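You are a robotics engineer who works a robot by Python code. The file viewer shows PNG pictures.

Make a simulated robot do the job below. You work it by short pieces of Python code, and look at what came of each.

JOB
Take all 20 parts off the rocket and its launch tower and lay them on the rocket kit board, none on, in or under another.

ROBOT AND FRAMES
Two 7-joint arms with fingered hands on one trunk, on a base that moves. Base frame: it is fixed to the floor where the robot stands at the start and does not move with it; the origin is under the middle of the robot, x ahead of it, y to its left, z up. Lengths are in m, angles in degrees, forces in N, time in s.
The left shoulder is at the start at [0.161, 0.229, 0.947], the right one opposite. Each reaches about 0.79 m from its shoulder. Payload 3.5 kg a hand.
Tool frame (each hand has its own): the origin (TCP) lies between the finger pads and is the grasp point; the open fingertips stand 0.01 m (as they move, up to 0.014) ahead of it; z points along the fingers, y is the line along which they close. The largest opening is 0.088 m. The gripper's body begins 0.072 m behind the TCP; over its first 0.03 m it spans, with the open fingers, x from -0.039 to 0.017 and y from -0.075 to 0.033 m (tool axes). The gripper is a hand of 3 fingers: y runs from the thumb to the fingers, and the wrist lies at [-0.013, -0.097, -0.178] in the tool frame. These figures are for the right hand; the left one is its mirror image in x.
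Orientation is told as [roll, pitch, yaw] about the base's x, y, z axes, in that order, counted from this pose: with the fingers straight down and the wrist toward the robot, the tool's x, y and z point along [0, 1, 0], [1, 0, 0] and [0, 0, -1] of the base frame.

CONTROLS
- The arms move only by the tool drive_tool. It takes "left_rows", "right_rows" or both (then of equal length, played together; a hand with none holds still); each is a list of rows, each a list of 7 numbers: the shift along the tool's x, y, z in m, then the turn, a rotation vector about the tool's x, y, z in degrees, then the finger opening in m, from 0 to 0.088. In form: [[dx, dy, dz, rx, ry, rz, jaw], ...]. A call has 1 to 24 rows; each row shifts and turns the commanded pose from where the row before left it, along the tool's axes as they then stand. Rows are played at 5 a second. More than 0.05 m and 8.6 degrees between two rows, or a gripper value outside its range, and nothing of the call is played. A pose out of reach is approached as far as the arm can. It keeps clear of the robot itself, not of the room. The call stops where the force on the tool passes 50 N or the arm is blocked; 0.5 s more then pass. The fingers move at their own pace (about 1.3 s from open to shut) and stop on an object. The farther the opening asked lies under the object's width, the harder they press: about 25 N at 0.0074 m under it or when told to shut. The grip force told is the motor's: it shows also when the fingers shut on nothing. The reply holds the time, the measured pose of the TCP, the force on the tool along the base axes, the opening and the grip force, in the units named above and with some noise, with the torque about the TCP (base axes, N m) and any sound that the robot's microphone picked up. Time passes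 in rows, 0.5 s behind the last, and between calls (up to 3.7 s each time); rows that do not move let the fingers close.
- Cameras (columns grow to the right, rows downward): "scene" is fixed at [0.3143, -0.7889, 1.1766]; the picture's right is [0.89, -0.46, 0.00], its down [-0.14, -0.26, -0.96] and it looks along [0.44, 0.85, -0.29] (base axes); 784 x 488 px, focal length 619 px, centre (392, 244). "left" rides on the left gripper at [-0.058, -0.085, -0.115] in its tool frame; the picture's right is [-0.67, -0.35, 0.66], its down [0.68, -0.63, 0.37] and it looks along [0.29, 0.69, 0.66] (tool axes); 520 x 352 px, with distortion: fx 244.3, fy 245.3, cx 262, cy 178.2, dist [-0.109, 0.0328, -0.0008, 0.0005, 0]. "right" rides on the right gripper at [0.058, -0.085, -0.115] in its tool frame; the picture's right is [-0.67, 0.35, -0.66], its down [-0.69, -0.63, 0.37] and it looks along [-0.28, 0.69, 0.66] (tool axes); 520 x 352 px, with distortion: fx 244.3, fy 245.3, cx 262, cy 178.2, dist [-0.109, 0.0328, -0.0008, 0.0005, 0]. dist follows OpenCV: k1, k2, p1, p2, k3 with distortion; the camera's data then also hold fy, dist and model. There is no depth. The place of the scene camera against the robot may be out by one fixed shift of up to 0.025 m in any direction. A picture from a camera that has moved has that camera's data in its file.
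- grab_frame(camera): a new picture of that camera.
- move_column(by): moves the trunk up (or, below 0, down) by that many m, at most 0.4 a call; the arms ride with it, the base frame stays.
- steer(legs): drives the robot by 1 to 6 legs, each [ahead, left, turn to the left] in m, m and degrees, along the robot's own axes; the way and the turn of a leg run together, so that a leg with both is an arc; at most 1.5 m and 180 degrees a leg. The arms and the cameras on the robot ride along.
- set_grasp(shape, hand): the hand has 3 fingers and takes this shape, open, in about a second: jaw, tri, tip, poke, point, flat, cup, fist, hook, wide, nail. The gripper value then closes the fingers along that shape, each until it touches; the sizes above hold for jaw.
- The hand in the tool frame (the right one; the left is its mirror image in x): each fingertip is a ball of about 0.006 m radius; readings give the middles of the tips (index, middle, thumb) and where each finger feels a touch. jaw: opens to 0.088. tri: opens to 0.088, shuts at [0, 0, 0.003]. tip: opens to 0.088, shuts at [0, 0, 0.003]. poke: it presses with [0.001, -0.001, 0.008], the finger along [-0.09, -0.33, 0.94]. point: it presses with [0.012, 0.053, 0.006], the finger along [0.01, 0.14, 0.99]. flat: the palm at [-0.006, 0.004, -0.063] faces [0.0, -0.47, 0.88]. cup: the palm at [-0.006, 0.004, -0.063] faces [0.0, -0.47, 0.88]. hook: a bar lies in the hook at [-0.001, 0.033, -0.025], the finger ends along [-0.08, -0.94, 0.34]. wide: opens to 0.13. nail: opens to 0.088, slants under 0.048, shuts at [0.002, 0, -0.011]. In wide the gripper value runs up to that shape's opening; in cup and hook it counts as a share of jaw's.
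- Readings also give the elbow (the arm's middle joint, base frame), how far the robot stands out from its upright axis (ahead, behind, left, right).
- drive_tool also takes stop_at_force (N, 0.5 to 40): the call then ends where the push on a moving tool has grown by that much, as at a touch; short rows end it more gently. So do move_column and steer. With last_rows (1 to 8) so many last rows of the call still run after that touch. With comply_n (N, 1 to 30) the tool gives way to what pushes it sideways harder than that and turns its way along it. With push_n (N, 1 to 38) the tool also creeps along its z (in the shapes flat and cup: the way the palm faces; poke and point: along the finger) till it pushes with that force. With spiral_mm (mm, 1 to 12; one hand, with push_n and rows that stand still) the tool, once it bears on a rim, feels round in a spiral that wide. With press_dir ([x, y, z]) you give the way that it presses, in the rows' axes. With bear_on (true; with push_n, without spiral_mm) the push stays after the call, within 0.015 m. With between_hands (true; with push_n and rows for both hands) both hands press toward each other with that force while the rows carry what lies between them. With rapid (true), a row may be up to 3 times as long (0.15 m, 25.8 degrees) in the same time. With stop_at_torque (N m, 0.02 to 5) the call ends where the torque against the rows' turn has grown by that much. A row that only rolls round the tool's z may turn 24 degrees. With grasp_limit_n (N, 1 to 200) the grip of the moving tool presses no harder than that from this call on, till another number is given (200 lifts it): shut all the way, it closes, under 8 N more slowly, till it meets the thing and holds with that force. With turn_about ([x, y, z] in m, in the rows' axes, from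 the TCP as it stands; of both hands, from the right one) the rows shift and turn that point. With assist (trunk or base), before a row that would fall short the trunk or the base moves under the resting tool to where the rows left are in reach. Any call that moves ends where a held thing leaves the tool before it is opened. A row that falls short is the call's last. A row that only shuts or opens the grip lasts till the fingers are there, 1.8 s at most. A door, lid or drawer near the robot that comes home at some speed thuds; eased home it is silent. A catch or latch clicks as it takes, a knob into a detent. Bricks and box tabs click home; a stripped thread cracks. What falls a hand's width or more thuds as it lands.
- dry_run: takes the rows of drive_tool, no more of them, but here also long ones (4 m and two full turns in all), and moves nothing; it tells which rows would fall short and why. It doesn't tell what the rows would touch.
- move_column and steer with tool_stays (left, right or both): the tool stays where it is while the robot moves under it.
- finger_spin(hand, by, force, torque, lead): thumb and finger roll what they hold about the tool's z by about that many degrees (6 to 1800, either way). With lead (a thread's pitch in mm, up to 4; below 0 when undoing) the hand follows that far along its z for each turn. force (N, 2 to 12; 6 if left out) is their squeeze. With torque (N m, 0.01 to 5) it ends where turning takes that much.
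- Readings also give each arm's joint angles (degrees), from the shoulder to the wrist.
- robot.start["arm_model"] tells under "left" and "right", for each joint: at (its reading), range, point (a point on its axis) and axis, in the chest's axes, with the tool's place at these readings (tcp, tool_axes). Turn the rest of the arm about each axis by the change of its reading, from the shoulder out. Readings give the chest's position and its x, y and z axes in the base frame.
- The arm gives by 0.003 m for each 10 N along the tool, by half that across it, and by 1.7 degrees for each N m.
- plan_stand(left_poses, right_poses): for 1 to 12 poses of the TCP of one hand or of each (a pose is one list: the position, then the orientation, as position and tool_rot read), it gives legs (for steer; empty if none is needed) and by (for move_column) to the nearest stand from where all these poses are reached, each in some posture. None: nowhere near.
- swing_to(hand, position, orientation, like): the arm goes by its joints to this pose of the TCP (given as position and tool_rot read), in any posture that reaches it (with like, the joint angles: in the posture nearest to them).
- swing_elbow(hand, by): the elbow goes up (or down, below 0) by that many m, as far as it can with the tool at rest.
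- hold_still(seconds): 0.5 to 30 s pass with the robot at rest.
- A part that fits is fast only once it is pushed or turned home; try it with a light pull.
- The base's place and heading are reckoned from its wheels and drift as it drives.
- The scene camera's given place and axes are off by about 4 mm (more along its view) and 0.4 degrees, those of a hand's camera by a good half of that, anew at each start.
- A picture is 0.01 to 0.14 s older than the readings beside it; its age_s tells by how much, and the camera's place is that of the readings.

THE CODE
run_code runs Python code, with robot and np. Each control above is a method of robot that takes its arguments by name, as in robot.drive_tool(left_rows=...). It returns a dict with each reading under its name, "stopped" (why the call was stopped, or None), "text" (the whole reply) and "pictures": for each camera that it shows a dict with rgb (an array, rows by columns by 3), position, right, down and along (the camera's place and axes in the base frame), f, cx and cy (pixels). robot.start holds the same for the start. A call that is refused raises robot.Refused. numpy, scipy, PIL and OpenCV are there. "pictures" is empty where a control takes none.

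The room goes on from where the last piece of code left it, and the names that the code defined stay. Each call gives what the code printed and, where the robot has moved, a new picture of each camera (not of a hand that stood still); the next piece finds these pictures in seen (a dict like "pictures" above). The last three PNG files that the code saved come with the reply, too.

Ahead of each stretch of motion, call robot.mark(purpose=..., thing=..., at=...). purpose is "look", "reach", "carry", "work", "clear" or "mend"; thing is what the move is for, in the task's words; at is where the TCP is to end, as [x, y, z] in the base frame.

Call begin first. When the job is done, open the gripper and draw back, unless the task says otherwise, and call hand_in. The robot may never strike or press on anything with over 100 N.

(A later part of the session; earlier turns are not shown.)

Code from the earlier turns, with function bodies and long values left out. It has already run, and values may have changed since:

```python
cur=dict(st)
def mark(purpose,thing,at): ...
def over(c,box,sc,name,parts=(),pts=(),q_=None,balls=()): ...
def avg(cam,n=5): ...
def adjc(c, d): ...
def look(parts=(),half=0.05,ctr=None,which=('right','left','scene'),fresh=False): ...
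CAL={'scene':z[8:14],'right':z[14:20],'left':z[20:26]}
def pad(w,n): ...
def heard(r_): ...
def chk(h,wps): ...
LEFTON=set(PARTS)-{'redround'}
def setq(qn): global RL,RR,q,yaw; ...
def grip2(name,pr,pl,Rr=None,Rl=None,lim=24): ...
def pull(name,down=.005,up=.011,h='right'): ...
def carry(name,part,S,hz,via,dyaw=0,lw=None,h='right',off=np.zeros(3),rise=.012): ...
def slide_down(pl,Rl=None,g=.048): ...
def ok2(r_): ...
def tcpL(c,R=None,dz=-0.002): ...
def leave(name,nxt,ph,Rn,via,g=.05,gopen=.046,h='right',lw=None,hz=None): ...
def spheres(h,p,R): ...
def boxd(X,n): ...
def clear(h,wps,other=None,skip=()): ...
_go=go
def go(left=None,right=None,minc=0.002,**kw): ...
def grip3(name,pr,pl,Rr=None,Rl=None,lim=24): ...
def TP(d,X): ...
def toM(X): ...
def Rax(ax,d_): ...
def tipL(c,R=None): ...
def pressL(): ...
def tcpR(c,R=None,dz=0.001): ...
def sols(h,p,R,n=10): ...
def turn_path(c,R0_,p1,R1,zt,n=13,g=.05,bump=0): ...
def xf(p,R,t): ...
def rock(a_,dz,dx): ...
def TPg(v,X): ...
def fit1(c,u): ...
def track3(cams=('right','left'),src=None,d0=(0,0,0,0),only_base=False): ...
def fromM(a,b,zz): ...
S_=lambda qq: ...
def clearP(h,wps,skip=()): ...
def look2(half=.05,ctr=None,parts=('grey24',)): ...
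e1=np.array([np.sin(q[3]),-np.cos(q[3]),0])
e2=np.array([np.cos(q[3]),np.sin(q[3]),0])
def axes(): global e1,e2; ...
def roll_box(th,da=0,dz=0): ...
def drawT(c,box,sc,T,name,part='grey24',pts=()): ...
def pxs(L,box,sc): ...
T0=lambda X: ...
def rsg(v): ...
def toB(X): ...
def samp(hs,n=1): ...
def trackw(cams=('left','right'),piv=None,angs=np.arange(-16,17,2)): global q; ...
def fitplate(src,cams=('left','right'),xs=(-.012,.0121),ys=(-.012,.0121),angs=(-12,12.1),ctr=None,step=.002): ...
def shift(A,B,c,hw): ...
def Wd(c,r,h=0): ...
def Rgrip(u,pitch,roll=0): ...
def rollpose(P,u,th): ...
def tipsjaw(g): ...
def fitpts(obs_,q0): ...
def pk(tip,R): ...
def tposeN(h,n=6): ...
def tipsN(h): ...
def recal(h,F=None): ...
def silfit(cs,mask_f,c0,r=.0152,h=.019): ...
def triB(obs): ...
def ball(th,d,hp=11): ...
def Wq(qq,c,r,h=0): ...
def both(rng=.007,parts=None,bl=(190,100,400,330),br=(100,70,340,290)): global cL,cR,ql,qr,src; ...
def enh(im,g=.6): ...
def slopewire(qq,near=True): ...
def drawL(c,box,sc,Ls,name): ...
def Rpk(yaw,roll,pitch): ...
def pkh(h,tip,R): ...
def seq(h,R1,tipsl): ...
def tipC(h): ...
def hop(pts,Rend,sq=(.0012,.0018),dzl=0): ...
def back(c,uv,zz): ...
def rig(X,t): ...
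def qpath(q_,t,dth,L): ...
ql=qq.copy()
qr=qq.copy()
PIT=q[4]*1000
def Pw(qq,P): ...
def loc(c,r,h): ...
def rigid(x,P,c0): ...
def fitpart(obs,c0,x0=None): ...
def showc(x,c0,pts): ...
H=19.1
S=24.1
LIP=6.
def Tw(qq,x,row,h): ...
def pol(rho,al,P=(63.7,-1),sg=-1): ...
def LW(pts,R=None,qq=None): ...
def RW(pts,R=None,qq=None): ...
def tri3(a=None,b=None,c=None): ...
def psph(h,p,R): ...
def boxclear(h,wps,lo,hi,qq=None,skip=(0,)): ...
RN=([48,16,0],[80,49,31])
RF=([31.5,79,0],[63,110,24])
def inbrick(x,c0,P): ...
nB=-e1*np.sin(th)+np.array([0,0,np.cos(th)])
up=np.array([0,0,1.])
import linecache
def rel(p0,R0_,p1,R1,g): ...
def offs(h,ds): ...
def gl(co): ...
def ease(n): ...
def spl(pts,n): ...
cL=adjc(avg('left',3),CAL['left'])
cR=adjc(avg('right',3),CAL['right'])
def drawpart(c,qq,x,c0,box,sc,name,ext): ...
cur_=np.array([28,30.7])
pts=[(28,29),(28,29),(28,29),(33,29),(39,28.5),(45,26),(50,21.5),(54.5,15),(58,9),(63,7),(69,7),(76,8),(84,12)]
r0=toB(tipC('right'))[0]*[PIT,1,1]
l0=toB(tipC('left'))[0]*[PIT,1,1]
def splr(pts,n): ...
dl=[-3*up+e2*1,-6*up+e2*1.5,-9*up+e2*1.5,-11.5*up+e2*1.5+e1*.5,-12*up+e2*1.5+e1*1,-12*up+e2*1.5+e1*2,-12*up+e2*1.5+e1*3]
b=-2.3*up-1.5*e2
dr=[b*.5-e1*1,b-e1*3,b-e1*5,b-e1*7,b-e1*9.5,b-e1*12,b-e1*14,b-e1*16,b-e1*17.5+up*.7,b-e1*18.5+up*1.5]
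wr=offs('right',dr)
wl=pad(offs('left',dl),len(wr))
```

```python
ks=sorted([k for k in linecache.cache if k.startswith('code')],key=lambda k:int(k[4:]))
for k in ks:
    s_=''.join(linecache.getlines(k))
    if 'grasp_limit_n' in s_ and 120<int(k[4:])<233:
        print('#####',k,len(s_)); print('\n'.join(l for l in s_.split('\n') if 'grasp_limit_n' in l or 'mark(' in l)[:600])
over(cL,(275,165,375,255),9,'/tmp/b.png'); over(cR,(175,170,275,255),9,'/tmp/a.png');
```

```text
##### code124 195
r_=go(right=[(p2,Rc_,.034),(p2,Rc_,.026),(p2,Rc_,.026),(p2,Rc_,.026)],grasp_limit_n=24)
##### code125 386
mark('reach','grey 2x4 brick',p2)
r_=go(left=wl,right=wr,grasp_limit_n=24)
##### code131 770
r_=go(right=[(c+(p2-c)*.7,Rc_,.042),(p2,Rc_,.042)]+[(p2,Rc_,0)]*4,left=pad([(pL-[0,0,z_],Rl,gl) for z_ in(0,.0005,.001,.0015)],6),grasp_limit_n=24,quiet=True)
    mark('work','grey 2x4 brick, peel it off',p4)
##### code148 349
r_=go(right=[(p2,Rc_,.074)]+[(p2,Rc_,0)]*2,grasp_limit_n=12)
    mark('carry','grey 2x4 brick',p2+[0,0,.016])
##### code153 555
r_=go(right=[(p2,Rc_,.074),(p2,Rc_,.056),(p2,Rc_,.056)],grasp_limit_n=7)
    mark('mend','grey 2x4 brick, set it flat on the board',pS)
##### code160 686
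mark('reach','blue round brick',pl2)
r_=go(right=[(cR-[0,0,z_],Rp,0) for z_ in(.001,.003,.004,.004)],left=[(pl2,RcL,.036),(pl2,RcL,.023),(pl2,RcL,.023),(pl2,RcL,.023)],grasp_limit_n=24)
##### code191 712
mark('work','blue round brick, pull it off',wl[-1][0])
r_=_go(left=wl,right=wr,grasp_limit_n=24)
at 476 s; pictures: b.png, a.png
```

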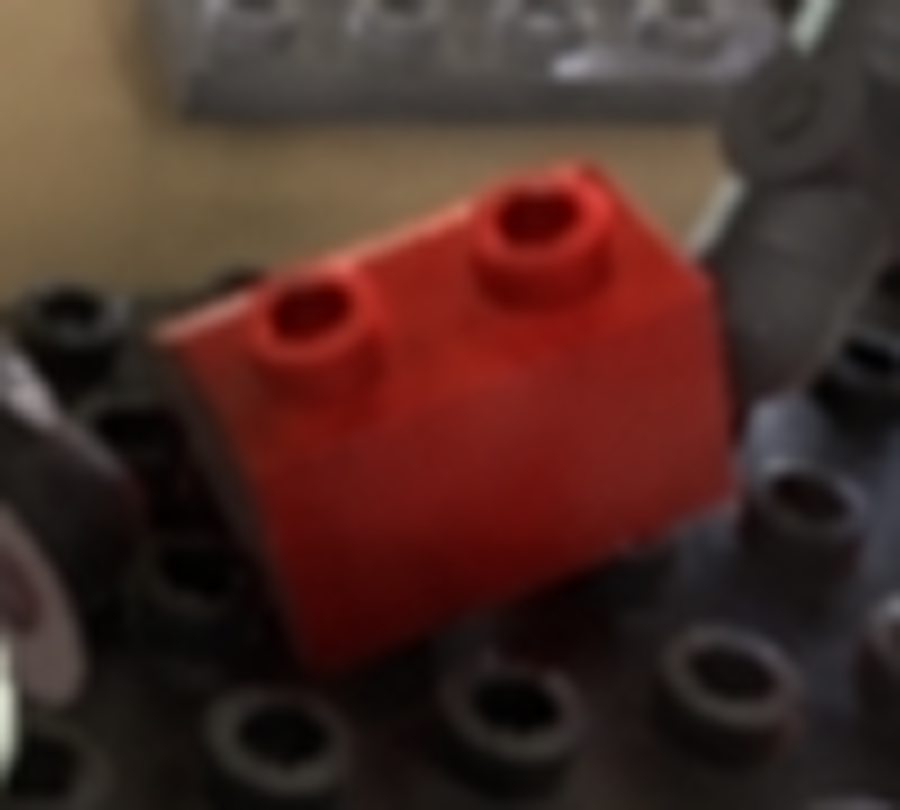

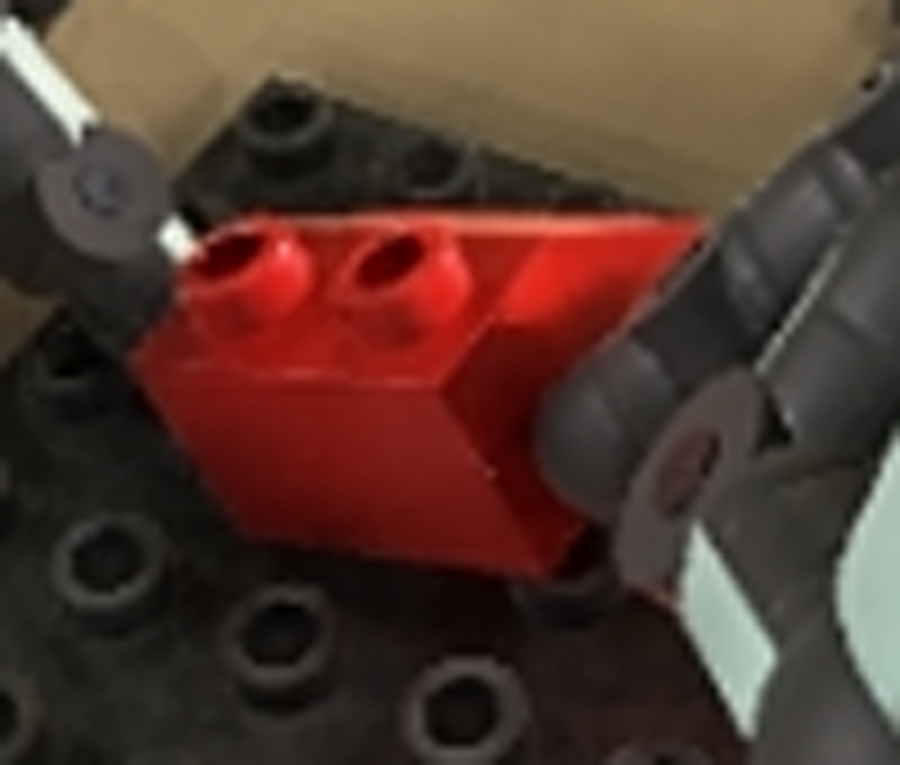

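```python
oL=[((2.5,5.5,S),(310,308)),((3.5,5.5,S),(540,215)),((2,6,H),(163,340)),((4,6,H),(590,165)),((4,5,H),(715,290)),((4,5,0),(732,497)),((2,5,0),(322,675))]
oR=[((2.5,5.5,S),(228,258)),((3.5,5.5,S),(392,257)),((2,5,H),(132,362)),((4,5,H),(440,388)),((4,5,0),(545,580)),((2,5,0),(245,535)),((4,6,H),(545,235))]
cf=loc(3,6,0)
xf=fitpart([(cR,qr,(175,170),9,oR),(cL,ql,(275,165),9,oL)],cf); showc(xf,cf,[(2,5,0),(2,7,0),(4,5,0),(4,7,0)])
print('R tip in brick',inbrick(xf,cf,loc(3.82,5.56,18.2)).round(2))
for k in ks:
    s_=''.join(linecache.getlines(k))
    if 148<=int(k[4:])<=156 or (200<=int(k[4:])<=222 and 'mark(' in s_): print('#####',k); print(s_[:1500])
```

```text
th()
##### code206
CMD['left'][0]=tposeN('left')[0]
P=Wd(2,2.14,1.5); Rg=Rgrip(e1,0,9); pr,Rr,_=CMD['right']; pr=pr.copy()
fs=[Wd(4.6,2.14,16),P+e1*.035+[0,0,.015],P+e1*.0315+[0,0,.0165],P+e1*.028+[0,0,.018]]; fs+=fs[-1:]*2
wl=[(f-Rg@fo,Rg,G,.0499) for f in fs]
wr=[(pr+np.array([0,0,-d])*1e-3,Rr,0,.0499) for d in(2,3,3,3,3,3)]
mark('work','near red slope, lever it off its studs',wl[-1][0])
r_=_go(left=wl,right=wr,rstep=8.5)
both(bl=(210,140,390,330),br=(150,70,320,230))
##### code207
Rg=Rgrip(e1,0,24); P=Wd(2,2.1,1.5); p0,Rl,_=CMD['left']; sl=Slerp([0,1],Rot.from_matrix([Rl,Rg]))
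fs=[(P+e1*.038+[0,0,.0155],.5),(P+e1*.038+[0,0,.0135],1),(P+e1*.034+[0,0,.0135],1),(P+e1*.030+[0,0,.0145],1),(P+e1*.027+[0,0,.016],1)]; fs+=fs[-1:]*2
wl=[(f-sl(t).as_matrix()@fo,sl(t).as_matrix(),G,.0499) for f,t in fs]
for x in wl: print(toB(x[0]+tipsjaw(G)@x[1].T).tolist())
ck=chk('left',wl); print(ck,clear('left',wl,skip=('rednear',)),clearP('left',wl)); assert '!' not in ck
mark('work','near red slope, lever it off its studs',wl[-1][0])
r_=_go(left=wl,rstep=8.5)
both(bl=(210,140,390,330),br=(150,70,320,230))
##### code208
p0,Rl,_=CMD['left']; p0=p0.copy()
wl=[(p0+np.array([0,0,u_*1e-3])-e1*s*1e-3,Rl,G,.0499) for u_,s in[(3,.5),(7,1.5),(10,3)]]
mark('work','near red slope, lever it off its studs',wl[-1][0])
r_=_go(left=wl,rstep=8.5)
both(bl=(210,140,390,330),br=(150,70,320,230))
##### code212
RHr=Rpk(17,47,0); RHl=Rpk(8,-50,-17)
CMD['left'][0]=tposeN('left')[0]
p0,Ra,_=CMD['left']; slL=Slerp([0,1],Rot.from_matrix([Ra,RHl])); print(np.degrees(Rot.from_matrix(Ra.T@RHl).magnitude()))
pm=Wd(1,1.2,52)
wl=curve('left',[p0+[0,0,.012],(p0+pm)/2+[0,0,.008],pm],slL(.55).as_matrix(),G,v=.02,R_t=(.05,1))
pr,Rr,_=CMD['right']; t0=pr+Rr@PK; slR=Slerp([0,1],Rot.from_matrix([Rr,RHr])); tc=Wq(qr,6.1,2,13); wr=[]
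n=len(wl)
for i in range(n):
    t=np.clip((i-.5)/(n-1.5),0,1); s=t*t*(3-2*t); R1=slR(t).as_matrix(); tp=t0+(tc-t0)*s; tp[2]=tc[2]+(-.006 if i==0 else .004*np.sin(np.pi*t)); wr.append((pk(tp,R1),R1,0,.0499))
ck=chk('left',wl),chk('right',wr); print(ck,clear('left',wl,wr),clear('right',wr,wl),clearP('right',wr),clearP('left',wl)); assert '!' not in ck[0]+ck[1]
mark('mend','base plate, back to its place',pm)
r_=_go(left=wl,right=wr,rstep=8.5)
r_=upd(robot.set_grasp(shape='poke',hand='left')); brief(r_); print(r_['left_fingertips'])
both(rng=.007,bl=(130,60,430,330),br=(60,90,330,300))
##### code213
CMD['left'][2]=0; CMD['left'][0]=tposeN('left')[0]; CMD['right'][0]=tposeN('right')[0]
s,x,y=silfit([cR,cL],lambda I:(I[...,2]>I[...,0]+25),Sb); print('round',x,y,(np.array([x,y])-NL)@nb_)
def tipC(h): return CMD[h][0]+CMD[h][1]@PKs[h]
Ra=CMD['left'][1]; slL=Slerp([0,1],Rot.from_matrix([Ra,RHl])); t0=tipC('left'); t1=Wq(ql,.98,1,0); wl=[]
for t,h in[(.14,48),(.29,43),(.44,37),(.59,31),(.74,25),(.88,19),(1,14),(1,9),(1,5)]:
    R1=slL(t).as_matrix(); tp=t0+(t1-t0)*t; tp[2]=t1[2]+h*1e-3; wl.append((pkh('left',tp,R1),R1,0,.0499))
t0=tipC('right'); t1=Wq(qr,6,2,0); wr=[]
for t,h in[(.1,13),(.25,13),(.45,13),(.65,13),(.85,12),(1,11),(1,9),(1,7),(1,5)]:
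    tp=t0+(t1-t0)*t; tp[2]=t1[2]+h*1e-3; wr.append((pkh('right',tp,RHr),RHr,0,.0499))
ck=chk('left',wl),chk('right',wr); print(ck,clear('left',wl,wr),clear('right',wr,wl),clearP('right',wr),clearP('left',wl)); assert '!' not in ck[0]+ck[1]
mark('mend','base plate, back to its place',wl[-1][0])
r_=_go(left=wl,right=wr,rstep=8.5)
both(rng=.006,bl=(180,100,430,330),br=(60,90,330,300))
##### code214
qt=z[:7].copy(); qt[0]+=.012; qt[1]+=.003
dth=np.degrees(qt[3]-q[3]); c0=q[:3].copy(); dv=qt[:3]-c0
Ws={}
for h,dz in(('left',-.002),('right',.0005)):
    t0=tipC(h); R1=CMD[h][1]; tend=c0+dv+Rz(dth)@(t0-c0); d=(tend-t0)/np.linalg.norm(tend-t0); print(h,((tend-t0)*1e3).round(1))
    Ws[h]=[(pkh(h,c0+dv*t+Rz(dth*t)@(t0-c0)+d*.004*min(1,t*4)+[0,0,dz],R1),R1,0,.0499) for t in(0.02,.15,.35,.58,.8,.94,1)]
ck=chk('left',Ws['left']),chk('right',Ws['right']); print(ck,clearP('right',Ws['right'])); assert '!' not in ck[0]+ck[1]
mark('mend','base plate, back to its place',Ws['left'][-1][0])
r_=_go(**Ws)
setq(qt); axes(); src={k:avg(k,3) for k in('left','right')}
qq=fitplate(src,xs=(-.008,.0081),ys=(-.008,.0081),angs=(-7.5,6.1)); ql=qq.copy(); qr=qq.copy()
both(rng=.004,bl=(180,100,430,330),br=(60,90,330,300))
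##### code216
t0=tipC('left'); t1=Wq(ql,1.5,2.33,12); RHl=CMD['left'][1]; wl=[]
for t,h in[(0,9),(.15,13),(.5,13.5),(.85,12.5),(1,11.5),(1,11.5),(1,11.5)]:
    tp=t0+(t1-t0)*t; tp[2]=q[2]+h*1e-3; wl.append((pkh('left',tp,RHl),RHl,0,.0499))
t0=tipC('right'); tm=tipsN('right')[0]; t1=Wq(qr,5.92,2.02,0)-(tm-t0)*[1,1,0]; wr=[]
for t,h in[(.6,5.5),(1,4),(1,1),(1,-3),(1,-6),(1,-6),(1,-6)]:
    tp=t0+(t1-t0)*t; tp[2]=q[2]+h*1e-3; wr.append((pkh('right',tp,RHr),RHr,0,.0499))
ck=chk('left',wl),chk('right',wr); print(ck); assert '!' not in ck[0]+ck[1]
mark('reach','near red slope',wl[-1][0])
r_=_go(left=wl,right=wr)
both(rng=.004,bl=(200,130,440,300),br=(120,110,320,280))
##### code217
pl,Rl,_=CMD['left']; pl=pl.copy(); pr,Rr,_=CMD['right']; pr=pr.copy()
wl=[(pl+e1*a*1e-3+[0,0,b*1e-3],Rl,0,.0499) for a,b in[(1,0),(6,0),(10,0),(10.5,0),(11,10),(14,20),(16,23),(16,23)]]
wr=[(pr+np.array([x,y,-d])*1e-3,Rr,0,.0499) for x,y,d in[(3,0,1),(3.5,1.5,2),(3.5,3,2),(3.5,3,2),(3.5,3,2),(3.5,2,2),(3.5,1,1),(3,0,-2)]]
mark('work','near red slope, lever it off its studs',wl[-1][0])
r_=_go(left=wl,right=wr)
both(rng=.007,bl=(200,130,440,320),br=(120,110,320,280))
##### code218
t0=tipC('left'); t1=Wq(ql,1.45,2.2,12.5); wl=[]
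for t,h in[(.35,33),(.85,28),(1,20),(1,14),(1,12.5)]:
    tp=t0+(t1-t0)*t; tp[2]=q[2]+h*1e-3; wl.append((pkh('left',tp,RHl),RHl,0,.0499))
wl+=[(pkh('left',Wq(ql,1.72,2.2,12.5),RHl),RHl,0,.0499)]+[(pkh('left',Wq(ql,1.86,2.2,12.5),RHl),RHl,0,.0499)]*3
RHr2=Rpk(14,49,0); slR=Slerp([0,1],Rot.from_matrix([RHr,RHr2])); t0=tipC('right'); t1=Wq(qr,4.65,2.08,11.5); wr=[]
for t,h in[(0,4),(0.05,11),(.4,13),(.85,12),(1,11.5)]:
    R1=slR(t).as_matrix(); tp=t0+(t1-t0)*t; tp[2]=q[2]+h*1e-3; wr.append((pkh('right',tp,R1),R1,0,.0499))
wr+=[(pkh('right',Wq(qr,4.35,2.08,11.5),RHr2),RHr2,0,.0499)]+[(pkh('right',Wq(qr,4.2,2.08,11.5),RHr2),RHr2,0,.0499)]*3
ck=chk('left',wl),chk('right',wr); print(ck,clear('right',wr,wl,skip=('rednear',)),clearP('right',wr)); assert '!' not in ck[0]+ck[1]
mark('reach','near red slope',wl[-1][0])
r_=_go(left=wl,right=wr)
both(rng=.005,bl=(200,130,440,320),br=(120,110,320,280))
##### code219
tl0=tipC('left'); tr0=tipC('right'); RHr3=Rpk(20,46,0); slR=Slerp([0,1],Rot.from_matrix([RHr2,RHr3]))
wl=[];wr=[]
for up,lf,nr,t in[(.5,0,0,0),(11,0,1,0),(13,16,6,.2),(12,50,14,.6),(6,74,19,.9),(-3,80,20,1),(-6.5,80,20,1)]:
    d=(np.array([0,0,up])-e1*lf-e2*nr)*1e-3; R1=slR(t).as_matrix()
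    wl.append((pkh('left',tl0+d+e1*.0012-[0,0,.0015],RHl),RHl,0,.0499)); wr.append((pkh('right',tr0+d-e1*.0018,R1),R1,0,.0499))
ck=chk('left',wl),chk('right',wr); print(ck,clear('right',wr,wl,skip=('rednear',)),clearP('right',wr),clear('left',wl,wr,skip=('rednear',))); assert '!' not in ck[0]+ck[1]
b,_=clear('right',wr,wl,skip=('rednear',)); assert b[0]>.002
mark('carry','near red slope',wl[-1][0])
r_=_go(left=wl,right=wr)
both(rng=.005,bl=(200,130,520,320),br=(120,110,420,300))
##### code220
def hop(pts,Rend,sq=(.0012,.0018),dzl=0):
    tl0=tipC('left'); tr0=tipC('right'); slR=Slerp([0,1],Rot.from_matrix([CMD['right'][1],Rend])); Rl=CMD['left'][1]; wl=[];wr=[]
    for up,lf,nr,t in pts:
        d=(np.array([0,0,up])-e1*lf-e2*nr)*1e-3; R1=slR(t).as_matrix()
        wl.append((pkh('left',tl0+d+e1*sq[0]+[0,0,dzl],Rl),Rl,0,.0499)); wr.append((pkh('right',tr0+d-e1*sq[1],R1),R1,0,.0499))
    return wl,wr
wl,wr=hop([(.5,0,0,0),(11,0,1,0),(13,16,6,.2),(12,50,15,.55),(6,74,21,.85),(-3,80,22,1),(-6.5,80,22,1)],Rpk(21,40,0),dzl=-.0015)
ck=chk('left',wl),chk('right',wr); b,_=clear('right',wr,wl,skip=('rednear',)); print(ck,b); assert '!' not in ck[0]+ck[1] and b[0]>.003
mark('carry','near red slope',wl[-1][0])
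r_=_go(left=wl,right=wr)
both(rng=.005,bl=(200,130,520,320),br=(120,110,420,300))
at 476 s; pictures: none, as the robot has not moved
```

```python
showc(xf,cf,[(2,5,0),(2,7,0),(4,5,0),(4,7,0)]); print(np.degrees(xf[3:]).round(1),'R tip in brick',inbrick(xf,cf,loc(3.82,5.56,18.2)).round(2))
setq(qr);axes(); r0=toB(tipC('right'))[0]*[PIT,1,1]; setq(ql);axes(); l0=toB(tipC('left'))[0]*[PIT,1,1]; print(r0,l0)
wr=RW([(r0[0]+2.5,r0[1],r0[2]),(r0[0]+4.5,5.65,15),(62.5,5.72,15.5),(62.5,5.76,15.5)]); wl=LW([tuple(l0),(l0[0]-2,6.05,-5),(19,6.03,0),(18,6.0,6),(18.5,5.92,11),(20.5,5.85,11.5)])
wr=pad(wr,len(wl)); print(chk('left',wl),chk('right',wr))
mark('reach','far red slope',wl[-1][0])
r=_go(left=wl,right=wr)
both(rng=.005,parts=('base',),bl=(190,110,420,340))
over(cL,(275,165,375,255),9,'/tmp/b.png',balls=[tipsN('left')[0]]); over(cR,(175,170,275,255),9,'/tmp/a.png',balls=[tipsN('right')[0]]);
```

```text
(2, 5, 0) -> (np.float64(1.89), np.float64(5.03), np.float64(-0.2))
(2, 7, 0) -> (np.float64(1.87), np.float64(7.02), np.float64(0.7))
(4, 5, 0) -> (np.float64(3.75), np.float64(5.03), np.float64(11.4))
(4, 7, 0) -> (np.float64(3.73), np.float64(7.02), np.float64(12.4))
[  1.8 -21.6   0.3] R tip in brick [4.22 5.55 5.61]
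[59.78117733  5.67       14.2       ] [25.07970236  6.1        -7.        ]
[44, 45, 44, 42, 41, 41] [47, 48, 48, 48, 48, 48]
t 477.2 stopped: None []
  l [0.7461 0.1124 0.826 ] [-51.4 -10.8  21. ] F [-0.8, 0.4, 0.1] M [0.01, 0.0, 0.0] gap 0.0003 grip 0.1 err [-1.4  1.3 -2.1]
  r [0.7592 0.0619 0.8339] [45.  -0.2 15.9] F [0.1, 0.4, -0.5] M [0.0, -0.03, 0.0] gap 0.0001 grip 0.1 err [0.1 2.2 1.4]
track ('right',) [0.5 2.2] 0.66 score 22.8 at0 6.4
R tips [[4.06, 5.71, 17.8], [6.33, 5.72, 40.9], [5.54, 5.64, 45.6]]
track ('left',) [0.7 2. ] -0.34 score 24.7 at0 5.9
L tips [[1.35, 5.7, 10.0], [-1.05, 4.91, 28.6], [-0.33, 4.9, 33.9]] drift [11.5 17.7] 4.2
at 477 s; pictures: scene, left, b.png, a.png
```

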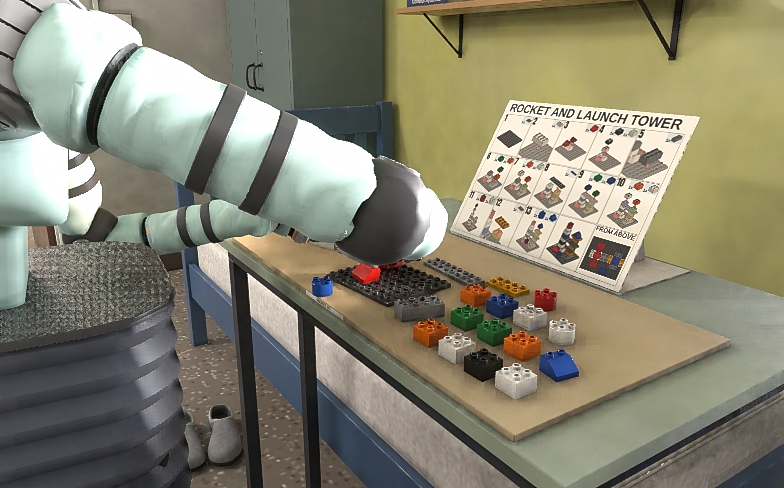

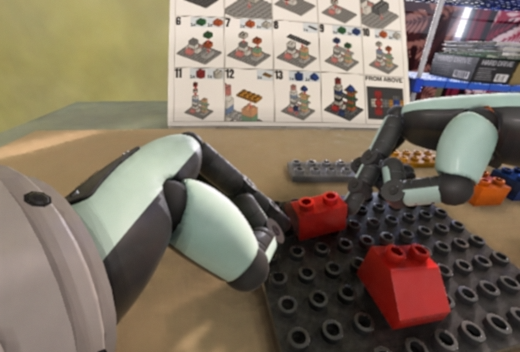

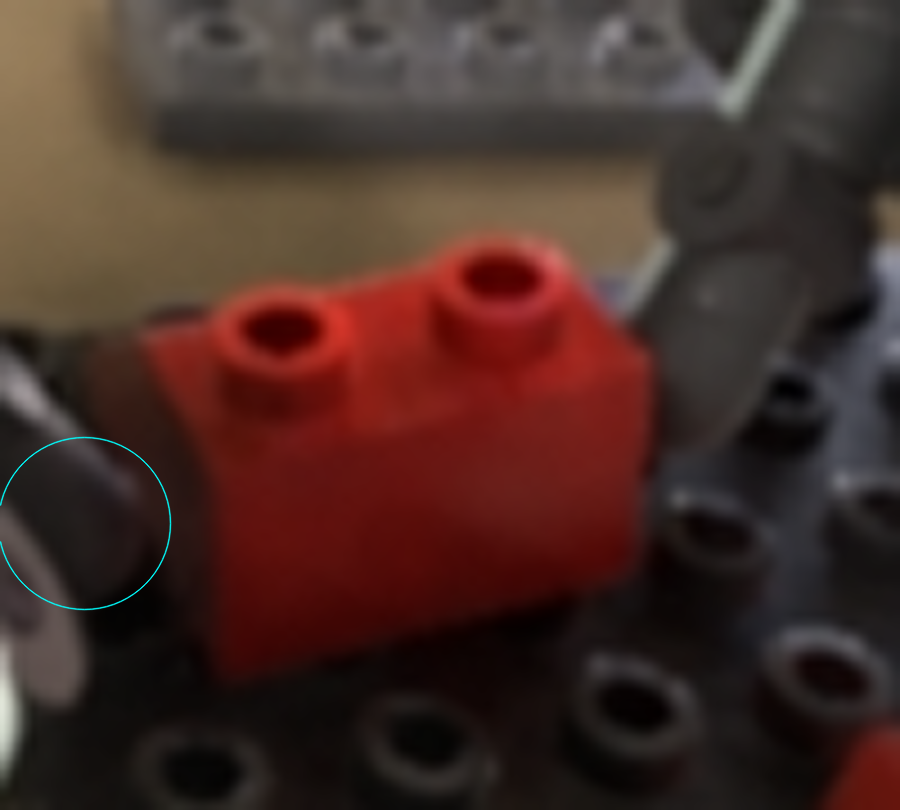

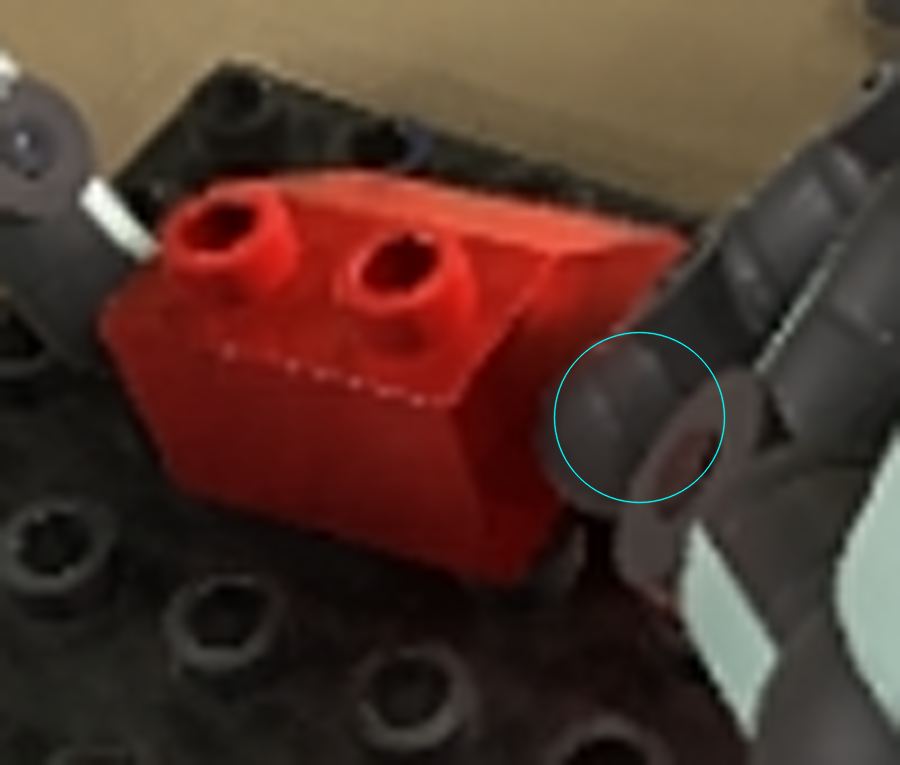

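```python
oL=[((2.5,5.5,S),(282,326)),((3.5,5.5,S),(497,274)),((2,6,H),(143,338)),((4,5,H),(650,365)),((4,5,0),(630,572)),((2,5,0),(222,683)),((2,5,H),(215,470))]
oR=[((2.5,5.5,S),(224,226)),((3.5,5.5,S),(400,264)),((2,5,H),(100,320)),((4,5,H),(450,405)),((4,5,0),(505,588)),((2,5,0),(175,490)),((4,6,H),(552,257)),((4,7,LIP),(685,243))]
xf=fitpart([(cR,qr,(175,170),9,oR),(cL,ql,(275,165),9,oL)],cf,xf); showc(xf,cf,[(2,5,0),(2,7,0),(4,5,0),(4,7,0)])
print('R tip in brick',inbrick(xf,cf,loc(4.06,5.71,17.8)).round(2),'L',inbrick(xf,cf,loc(1.35,5.7,10)).round(2))
t_=triB([(cR,qr,(612,440),9,(175,170)),(cL,ql,(695,392),9,(275,165))]); print(t_,inbrick(xf,cf,loc(*t_[0])).round(2))
print(cur['left_fingertips'][0],cur['right_fingertips'][0],cur.get('left_touch'),cur.get('right_touch'))
```

```text
shift [-3.7  0.4  5.2] rot [-0.2 -8.6  0.6] rms 0.91
(2, 5, 0) -> (np.float64(1.79), np.float64(5.02), np.float64(2.9))
(2, 7, 0) -> (np.float64(1.77), np.float64(7.02), np.float64(2.7))
(4, 5, 0) -> (np.float64(3.76), np.float64(5.04), np.float64(7.6))
(4, 7, 0) -> (np.float64(3.74), np.float64(7.04), np.float64(7.5))
R tip in brick [4.4  5.67 9.4 ] L [1.64 5.69 8.1 ]
(array([ 4.08,  5.43, 19.72]), np.float64(0.7)) [ 4.43  5.39 11.23]
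[-0.003, 0.0001, 0.0032] [0.0018, -0.0007, 0.0013] [[0.0026, 0.0016, 0.0082], None, None] [[0.0073, 0.0098, -0.0151], None, None]
at 477 s; pictures: none, as the robot has not moved
```

```python
tl_=np.radians(8.6); ax_=e1*np.cos(tl_)+up*np.sin(tl_)
WB=([-182,70,-7],[-110,106,18])
hp=[(0,0,0,0),(0,0,0,0),(14,2,0,0),(19,22,4,.3),(16,56,10,.6),(4,80,14,.9),(-6,85,15,1),(-6.5,85,15,1)]
dl=[e2*2+up*1.5+ax_*1.5]+[e2*2.5+up*1.5+ax_*3+up*a-e1*b+e2*c for a,b,c,t in hp]
dr=[e2*2.5-ax_*1.5]+[e2*3-ax_*3.3+up*(a-5.5*t)-e1*(b-.5*t)+e2*c for a,b,c,t in hp]
dl+=[dl[-1]-e1*6]; dr+=[dr[-1]+e1*6+up*2]
wl=offs('left',dl); wr=offs('right',dr)
print(chk('left',wl),chk('right',wr),boxclear('left',wl,*WB),boxclear('right',wr,*RN),boxclear('right',wr,[0,0,-7],[158,126,5],skip=()))
mark('carry','far red slope',wl[-2][0])
r=_go(left=wl,right=wr)
look(half=.07,ctr=(tipsN('right')[0]+tipsN('left')[0])/2)
```

```text
[40, 41, 41, 38, 37, 38, 40, 42, 42, 42] [45, 45, 45, 43, 40, 38, 38, 40, 40, 40] (4.2, 6, 9) (18.1, 12, 8) (3.6, 5, 8)
t 480.1 stopped: None []
  l [0.7463 0.2008 0.8242] [-51.3 -10.8  21.1] F [0.5, -0.1, 0.2] M [0.01, 0.03, 0.02] gap 0.0003 grip 0.0 err [-0.7 -0.   0.7]
  r [0.7614 0.1439 0.8236] [44.9  0.  15.9] F [-1.4, -0.2, 2.0] M [-0.06, -0.02, 0.01] gap 0.0001 grip 0.0 err [0.9 0.5 1.7]
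at 480 s; pictures: scene, right, left, a.png
```

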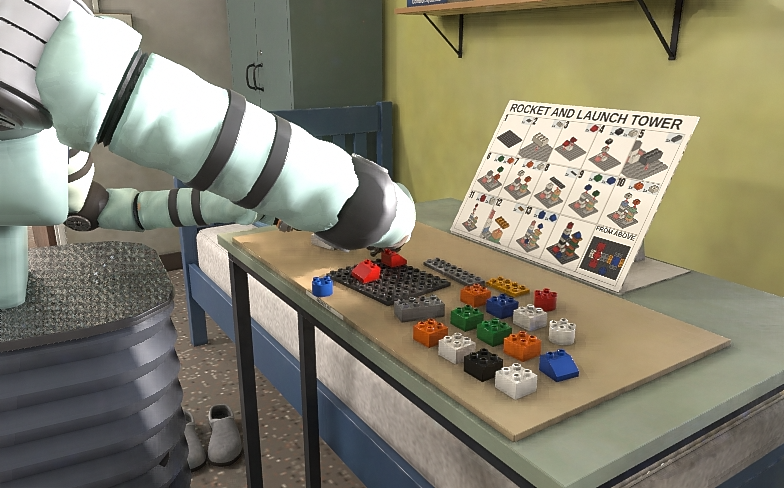

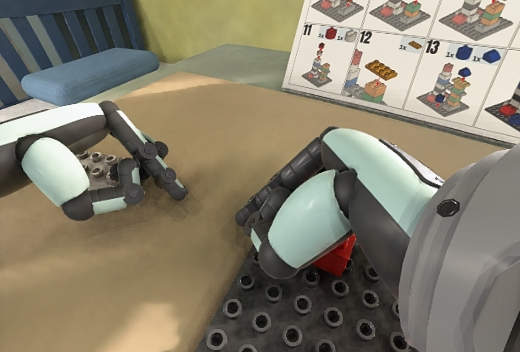

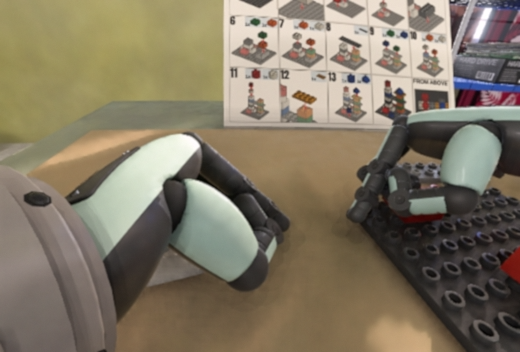

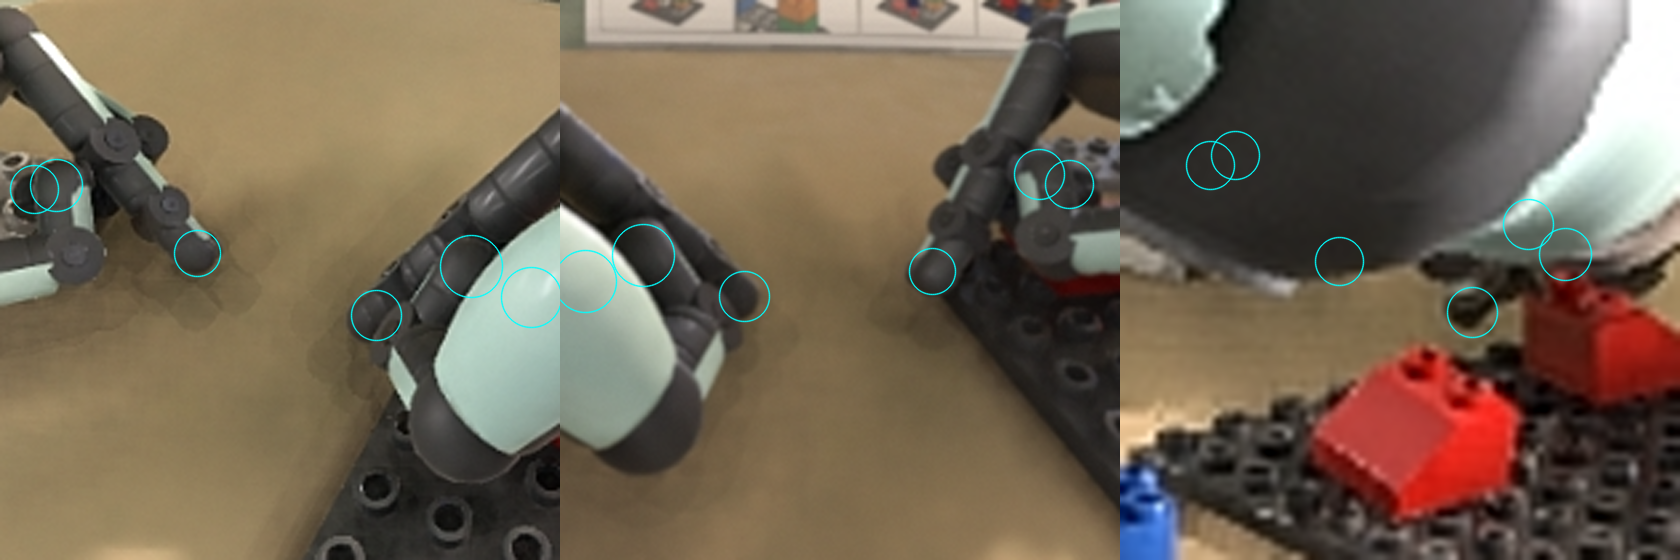

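```python
both(rng=.005,parts=('base','redfar'),bl=(330,130,520,320),br=(200,170,400,350))
cS=adjc(avg('scene',4),CAL['scene']); over(cS,(335,225,425,300),11,'/tmp/c.png',parts=('base','redfar'),q_=ql,balls=[tipsN('right')[0]]);
```

```text
track ('right',) [0.9 5.9] 0.72 score 10.0 at0 1.4
R tips [[-0.6, 6.87, 7.6], [1.66, 6.85, 30.7], [0.87, 6.78, 35.4]]
track ('left',) [1.3 5.1] 1.16 score 14.8 at0 1.0
L tips [[-3.78, 6.86, 8.2], [-6.2, 6.12, 26.8], [-5.48, 6.1, 32.2]] drift [12.8 22.8] 5.3
at 480 s; pictures: b.png, a.png, c.png
```

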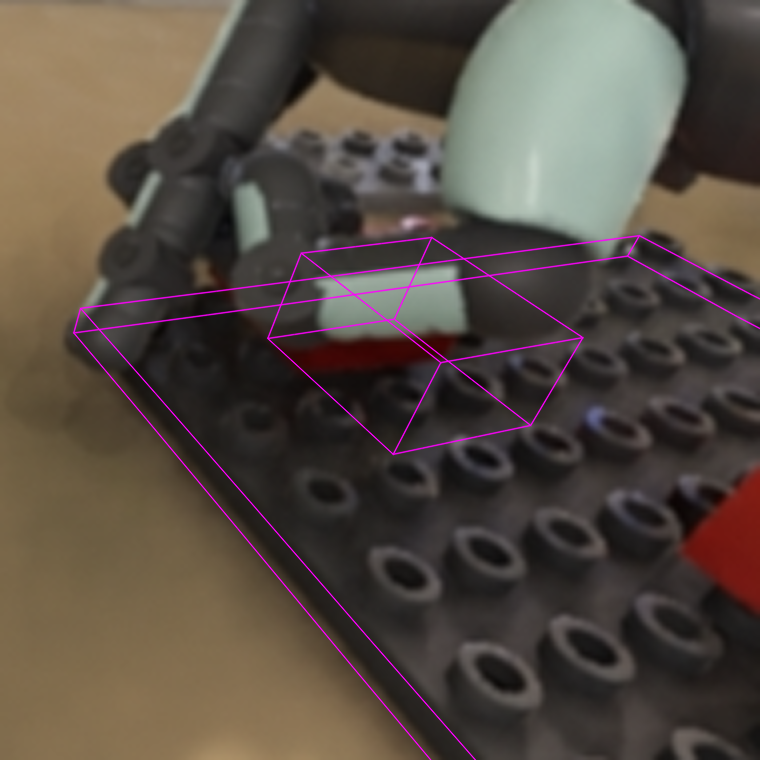

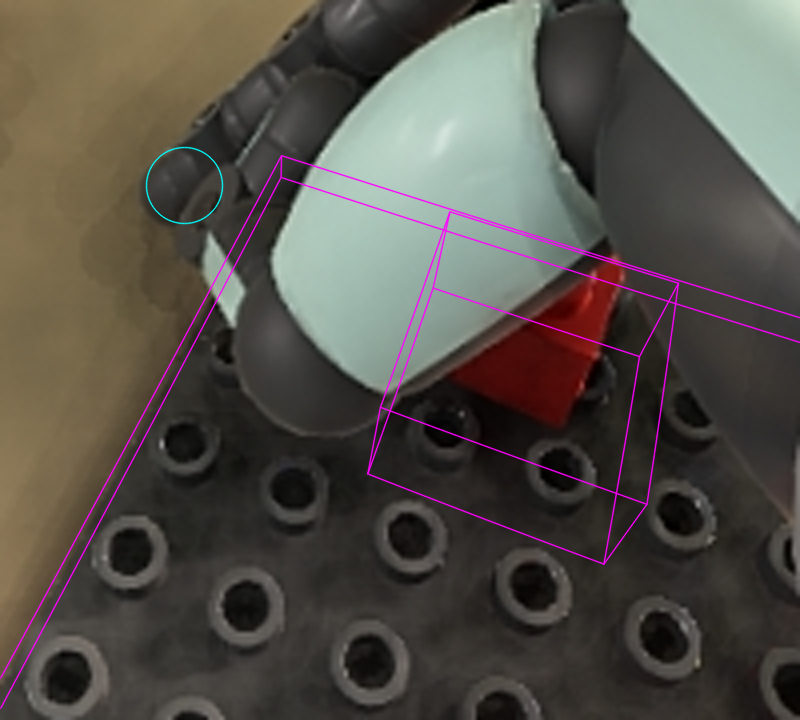

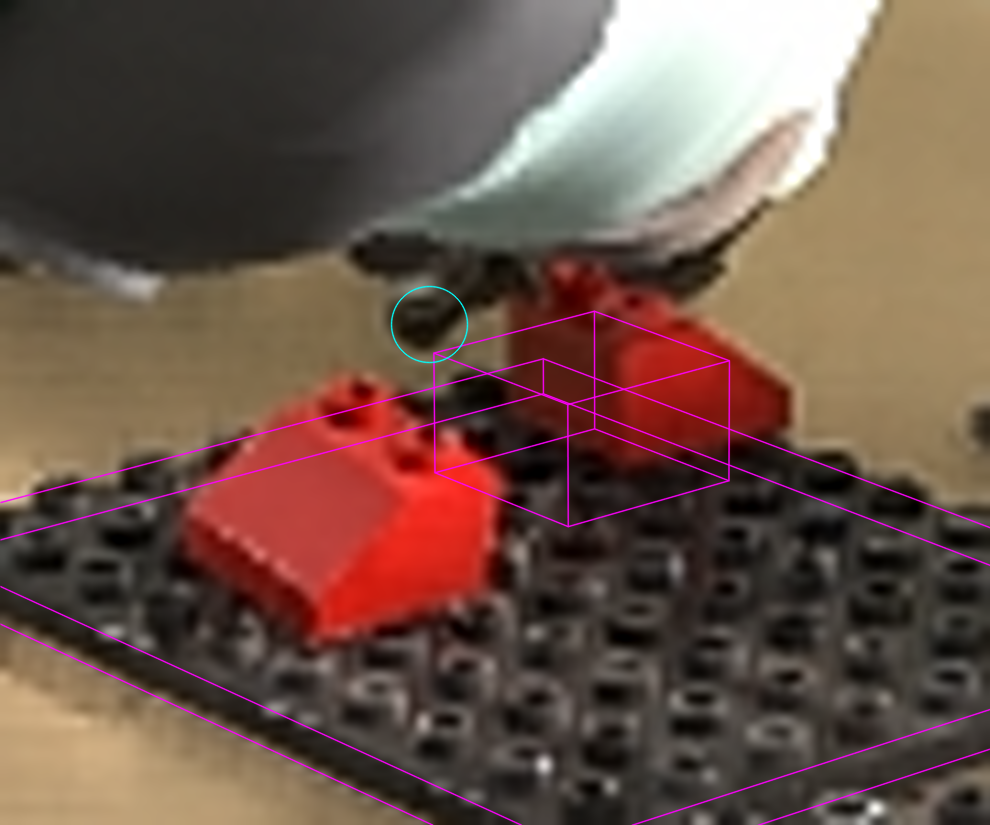

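```python
def cmdpos(h):
    setq(qr if h=='right' else ql);axes(); v=toB(tipC(h))[0]*[PIT,1,1]; setq(ql);axes(); return v
r0=cmdpos('right'); l0=cmdpos('left'); print(r0,l0)
wr=RW(splr([r0,(r0[0]-2,r0[1],20),(r0[0]+6,6.8,40),(40,6.8,43),(62,6.8,34),(66,6.8,24)],9))
wl=LW(splr([l0,(l0[0]+8,6.8,14),(-20,6.8,20),(-2,6.8,20)],9))
print(chk('left',wl),chk('right',wr))
mark('mend','far red slope',wr[-1][0])
r=_go(left=wl,right=wr)
both(rng=.005,parts=('base',),bl=(190,110,420,340))
over(cL,(265,165,375,265),9,'/tmp/b.png',balls=[tipsN('left')[0]]); over(cR,(160,160,275,260),9,'/tmp/a.png',balls=[tipsN('right')[0]]);
```

```text
[-10.56817647   6.84         5.        ] [-60.25437926   6.9          6.9       ]
[42, 41, 40, 40, 40, 40, 41, 41, 41] [41, 39, 38, 39, 44, 49, 54, 51, 50]
t 483.0 stopped: None []
  l [0.7571 0.142  0.8364] [-51.4 -10.8  20.9] F [-0.5, 0.8, 0.7] M [0.03, -0.01, -0.01] gap 0.0003 grip 0.1 err [-1.1 -1.6 -0.2]
  r [0.7764 0.0708 0.8392] [45.  -0.1 16. ] F [0.7, 0.4, -0.2] M [-0.02, 0.01, 0.01] gap 0.0001 grip 0.1 err [-0.3  2.2 -1.7]
track ('right',) [ 0.1 -0.7] -0.68 score 22.9 at0 19.0
R tips [[3.96, 6.71, 23.4], [6.32, 6.78, 46.2], [5.53, 6.7, 50.9]]
track ('left',) [ 1.3 -2.2] -0.48 score 24.8 at0 2.2
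L tips [[-0.17, 6.62, 20.4], [-2.59, 5.86, 39.0], [-1.86, 5.85, 44.3]] drift [14.1 20.6] 4.9
at 483 s; pictures: scene, right, left, b.png, a.png
```

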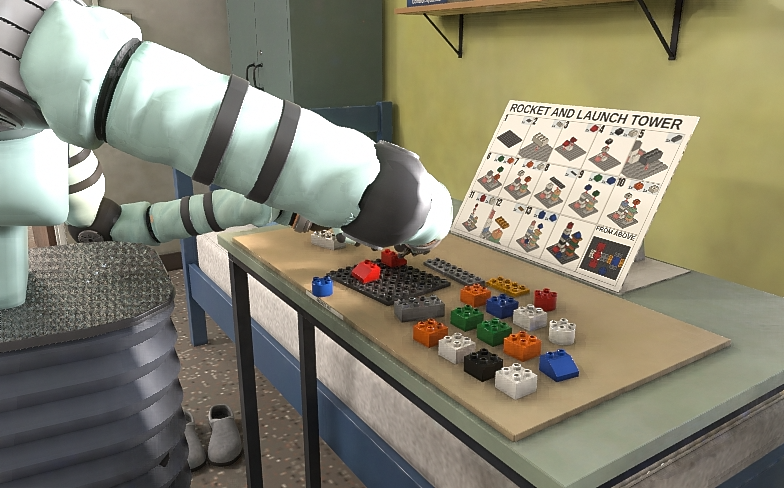

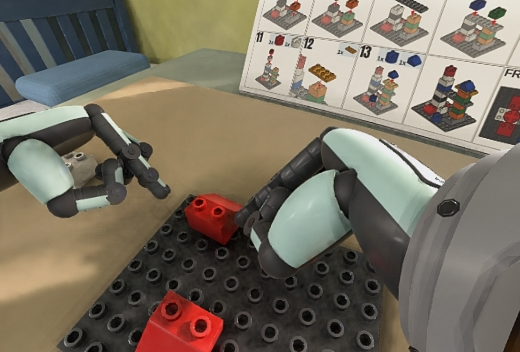

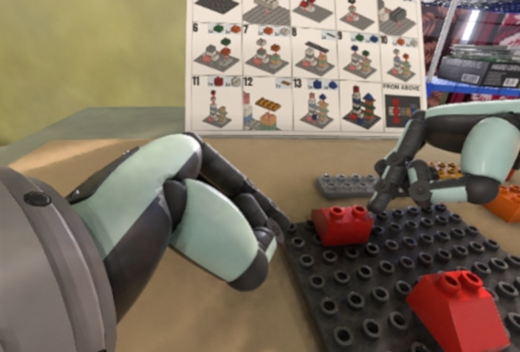

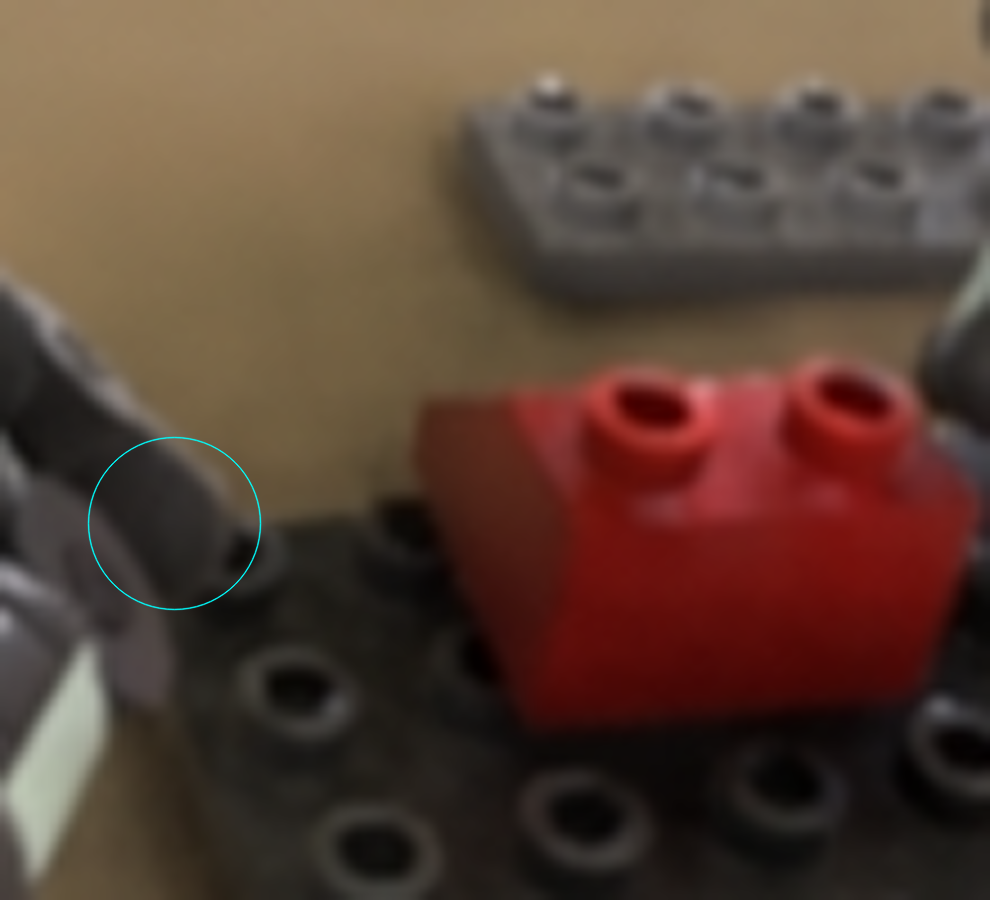

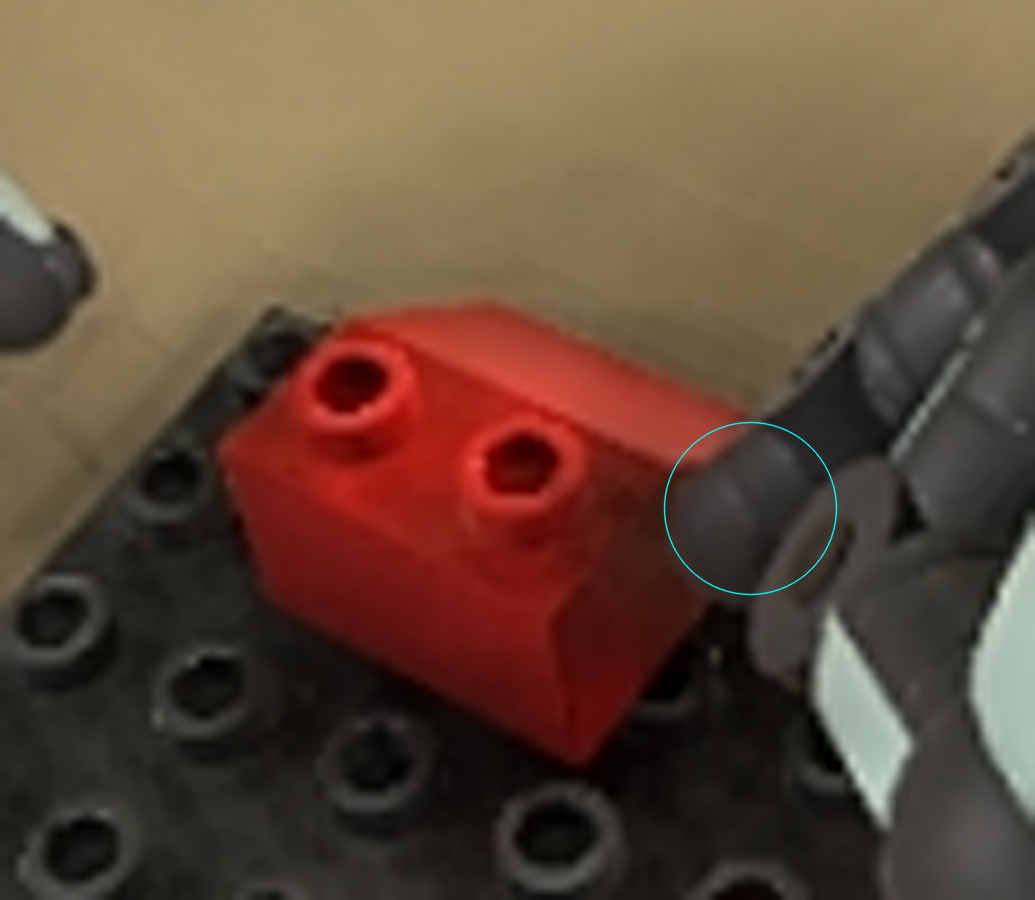

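```python
oL=[((2.5,5.5,S),(652,404)),((3.5,5.5,S),(852,394)),((2,6,H),(512,400)),((4,5,H),(978,505)),((4,5,0),(915,697)),((2,5,0),(535,732)),((2,5,H),(577,520)),((2,7,LIP),(420,405))]
oR=[((2.5,5.5,S),(351,382)),((3.5,5.5,S),(523,464)),((2,5,H),(217,452)),((4,5,H),(553,622)),((4,5,0),(583,767)),((2,5,0),(262,592)),((2,6,H),(358,315)),((2,7,LIP),(492,300))]
xf=fitpart([(cR,qr,(160,160),9,oR),(cL,ql,(265,165),9,oL)],cf,xf+[-5,15,0,0,0,0]); showc(xf,cf,[(2,5,0),(2,7,0),(4,5,0),(4,7,0)])
print('R tip in brick',inbrick(xf,cf,loc(3.96,6.71,23.4)).round(2),'L',inbrick(xf,cf,loc(-.17,6.62,20.4)).round(2))
t_=triB([(cR,qr,(735,525),9,(160,160)),(cL,ql,(372,204),1,(0,0))]); print(t_)
t_=triB([(cR,qr,(20,290),9,(160,160)),(cL,ql,(165,528),9,(265,165))]); print(t_)
```

```text
shift [-6.8 14.8  4. ] rot [ 0.4  0.4 -5.6] rms 0.78
(2, 5, 0) -> (np.float64(1.47), np.float64(6.04), np.float64(4.0))
(2, 7, 0) -> (np.float64(1.67), np.float64(8.03), np.float64(4.2))
(4, 5, 0) -> (np.float64(3.46), np.float64(5.85), np.float64(3.7))
(4, 7, 0) -> (np.float64(3.66), np.float64(7.84), np.float64(4.0))
R tip in brick [ 4.4   5.92 19.61] L [ 0.3   5.42 16.23]
(array([ 3.93,  6.65, 24.56]), np.float64(2.4))
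(array([-0.22,  6.57, 20.48]), np.float64(0.3))
at 483 s; pictures: none, as the robot has not moved
```

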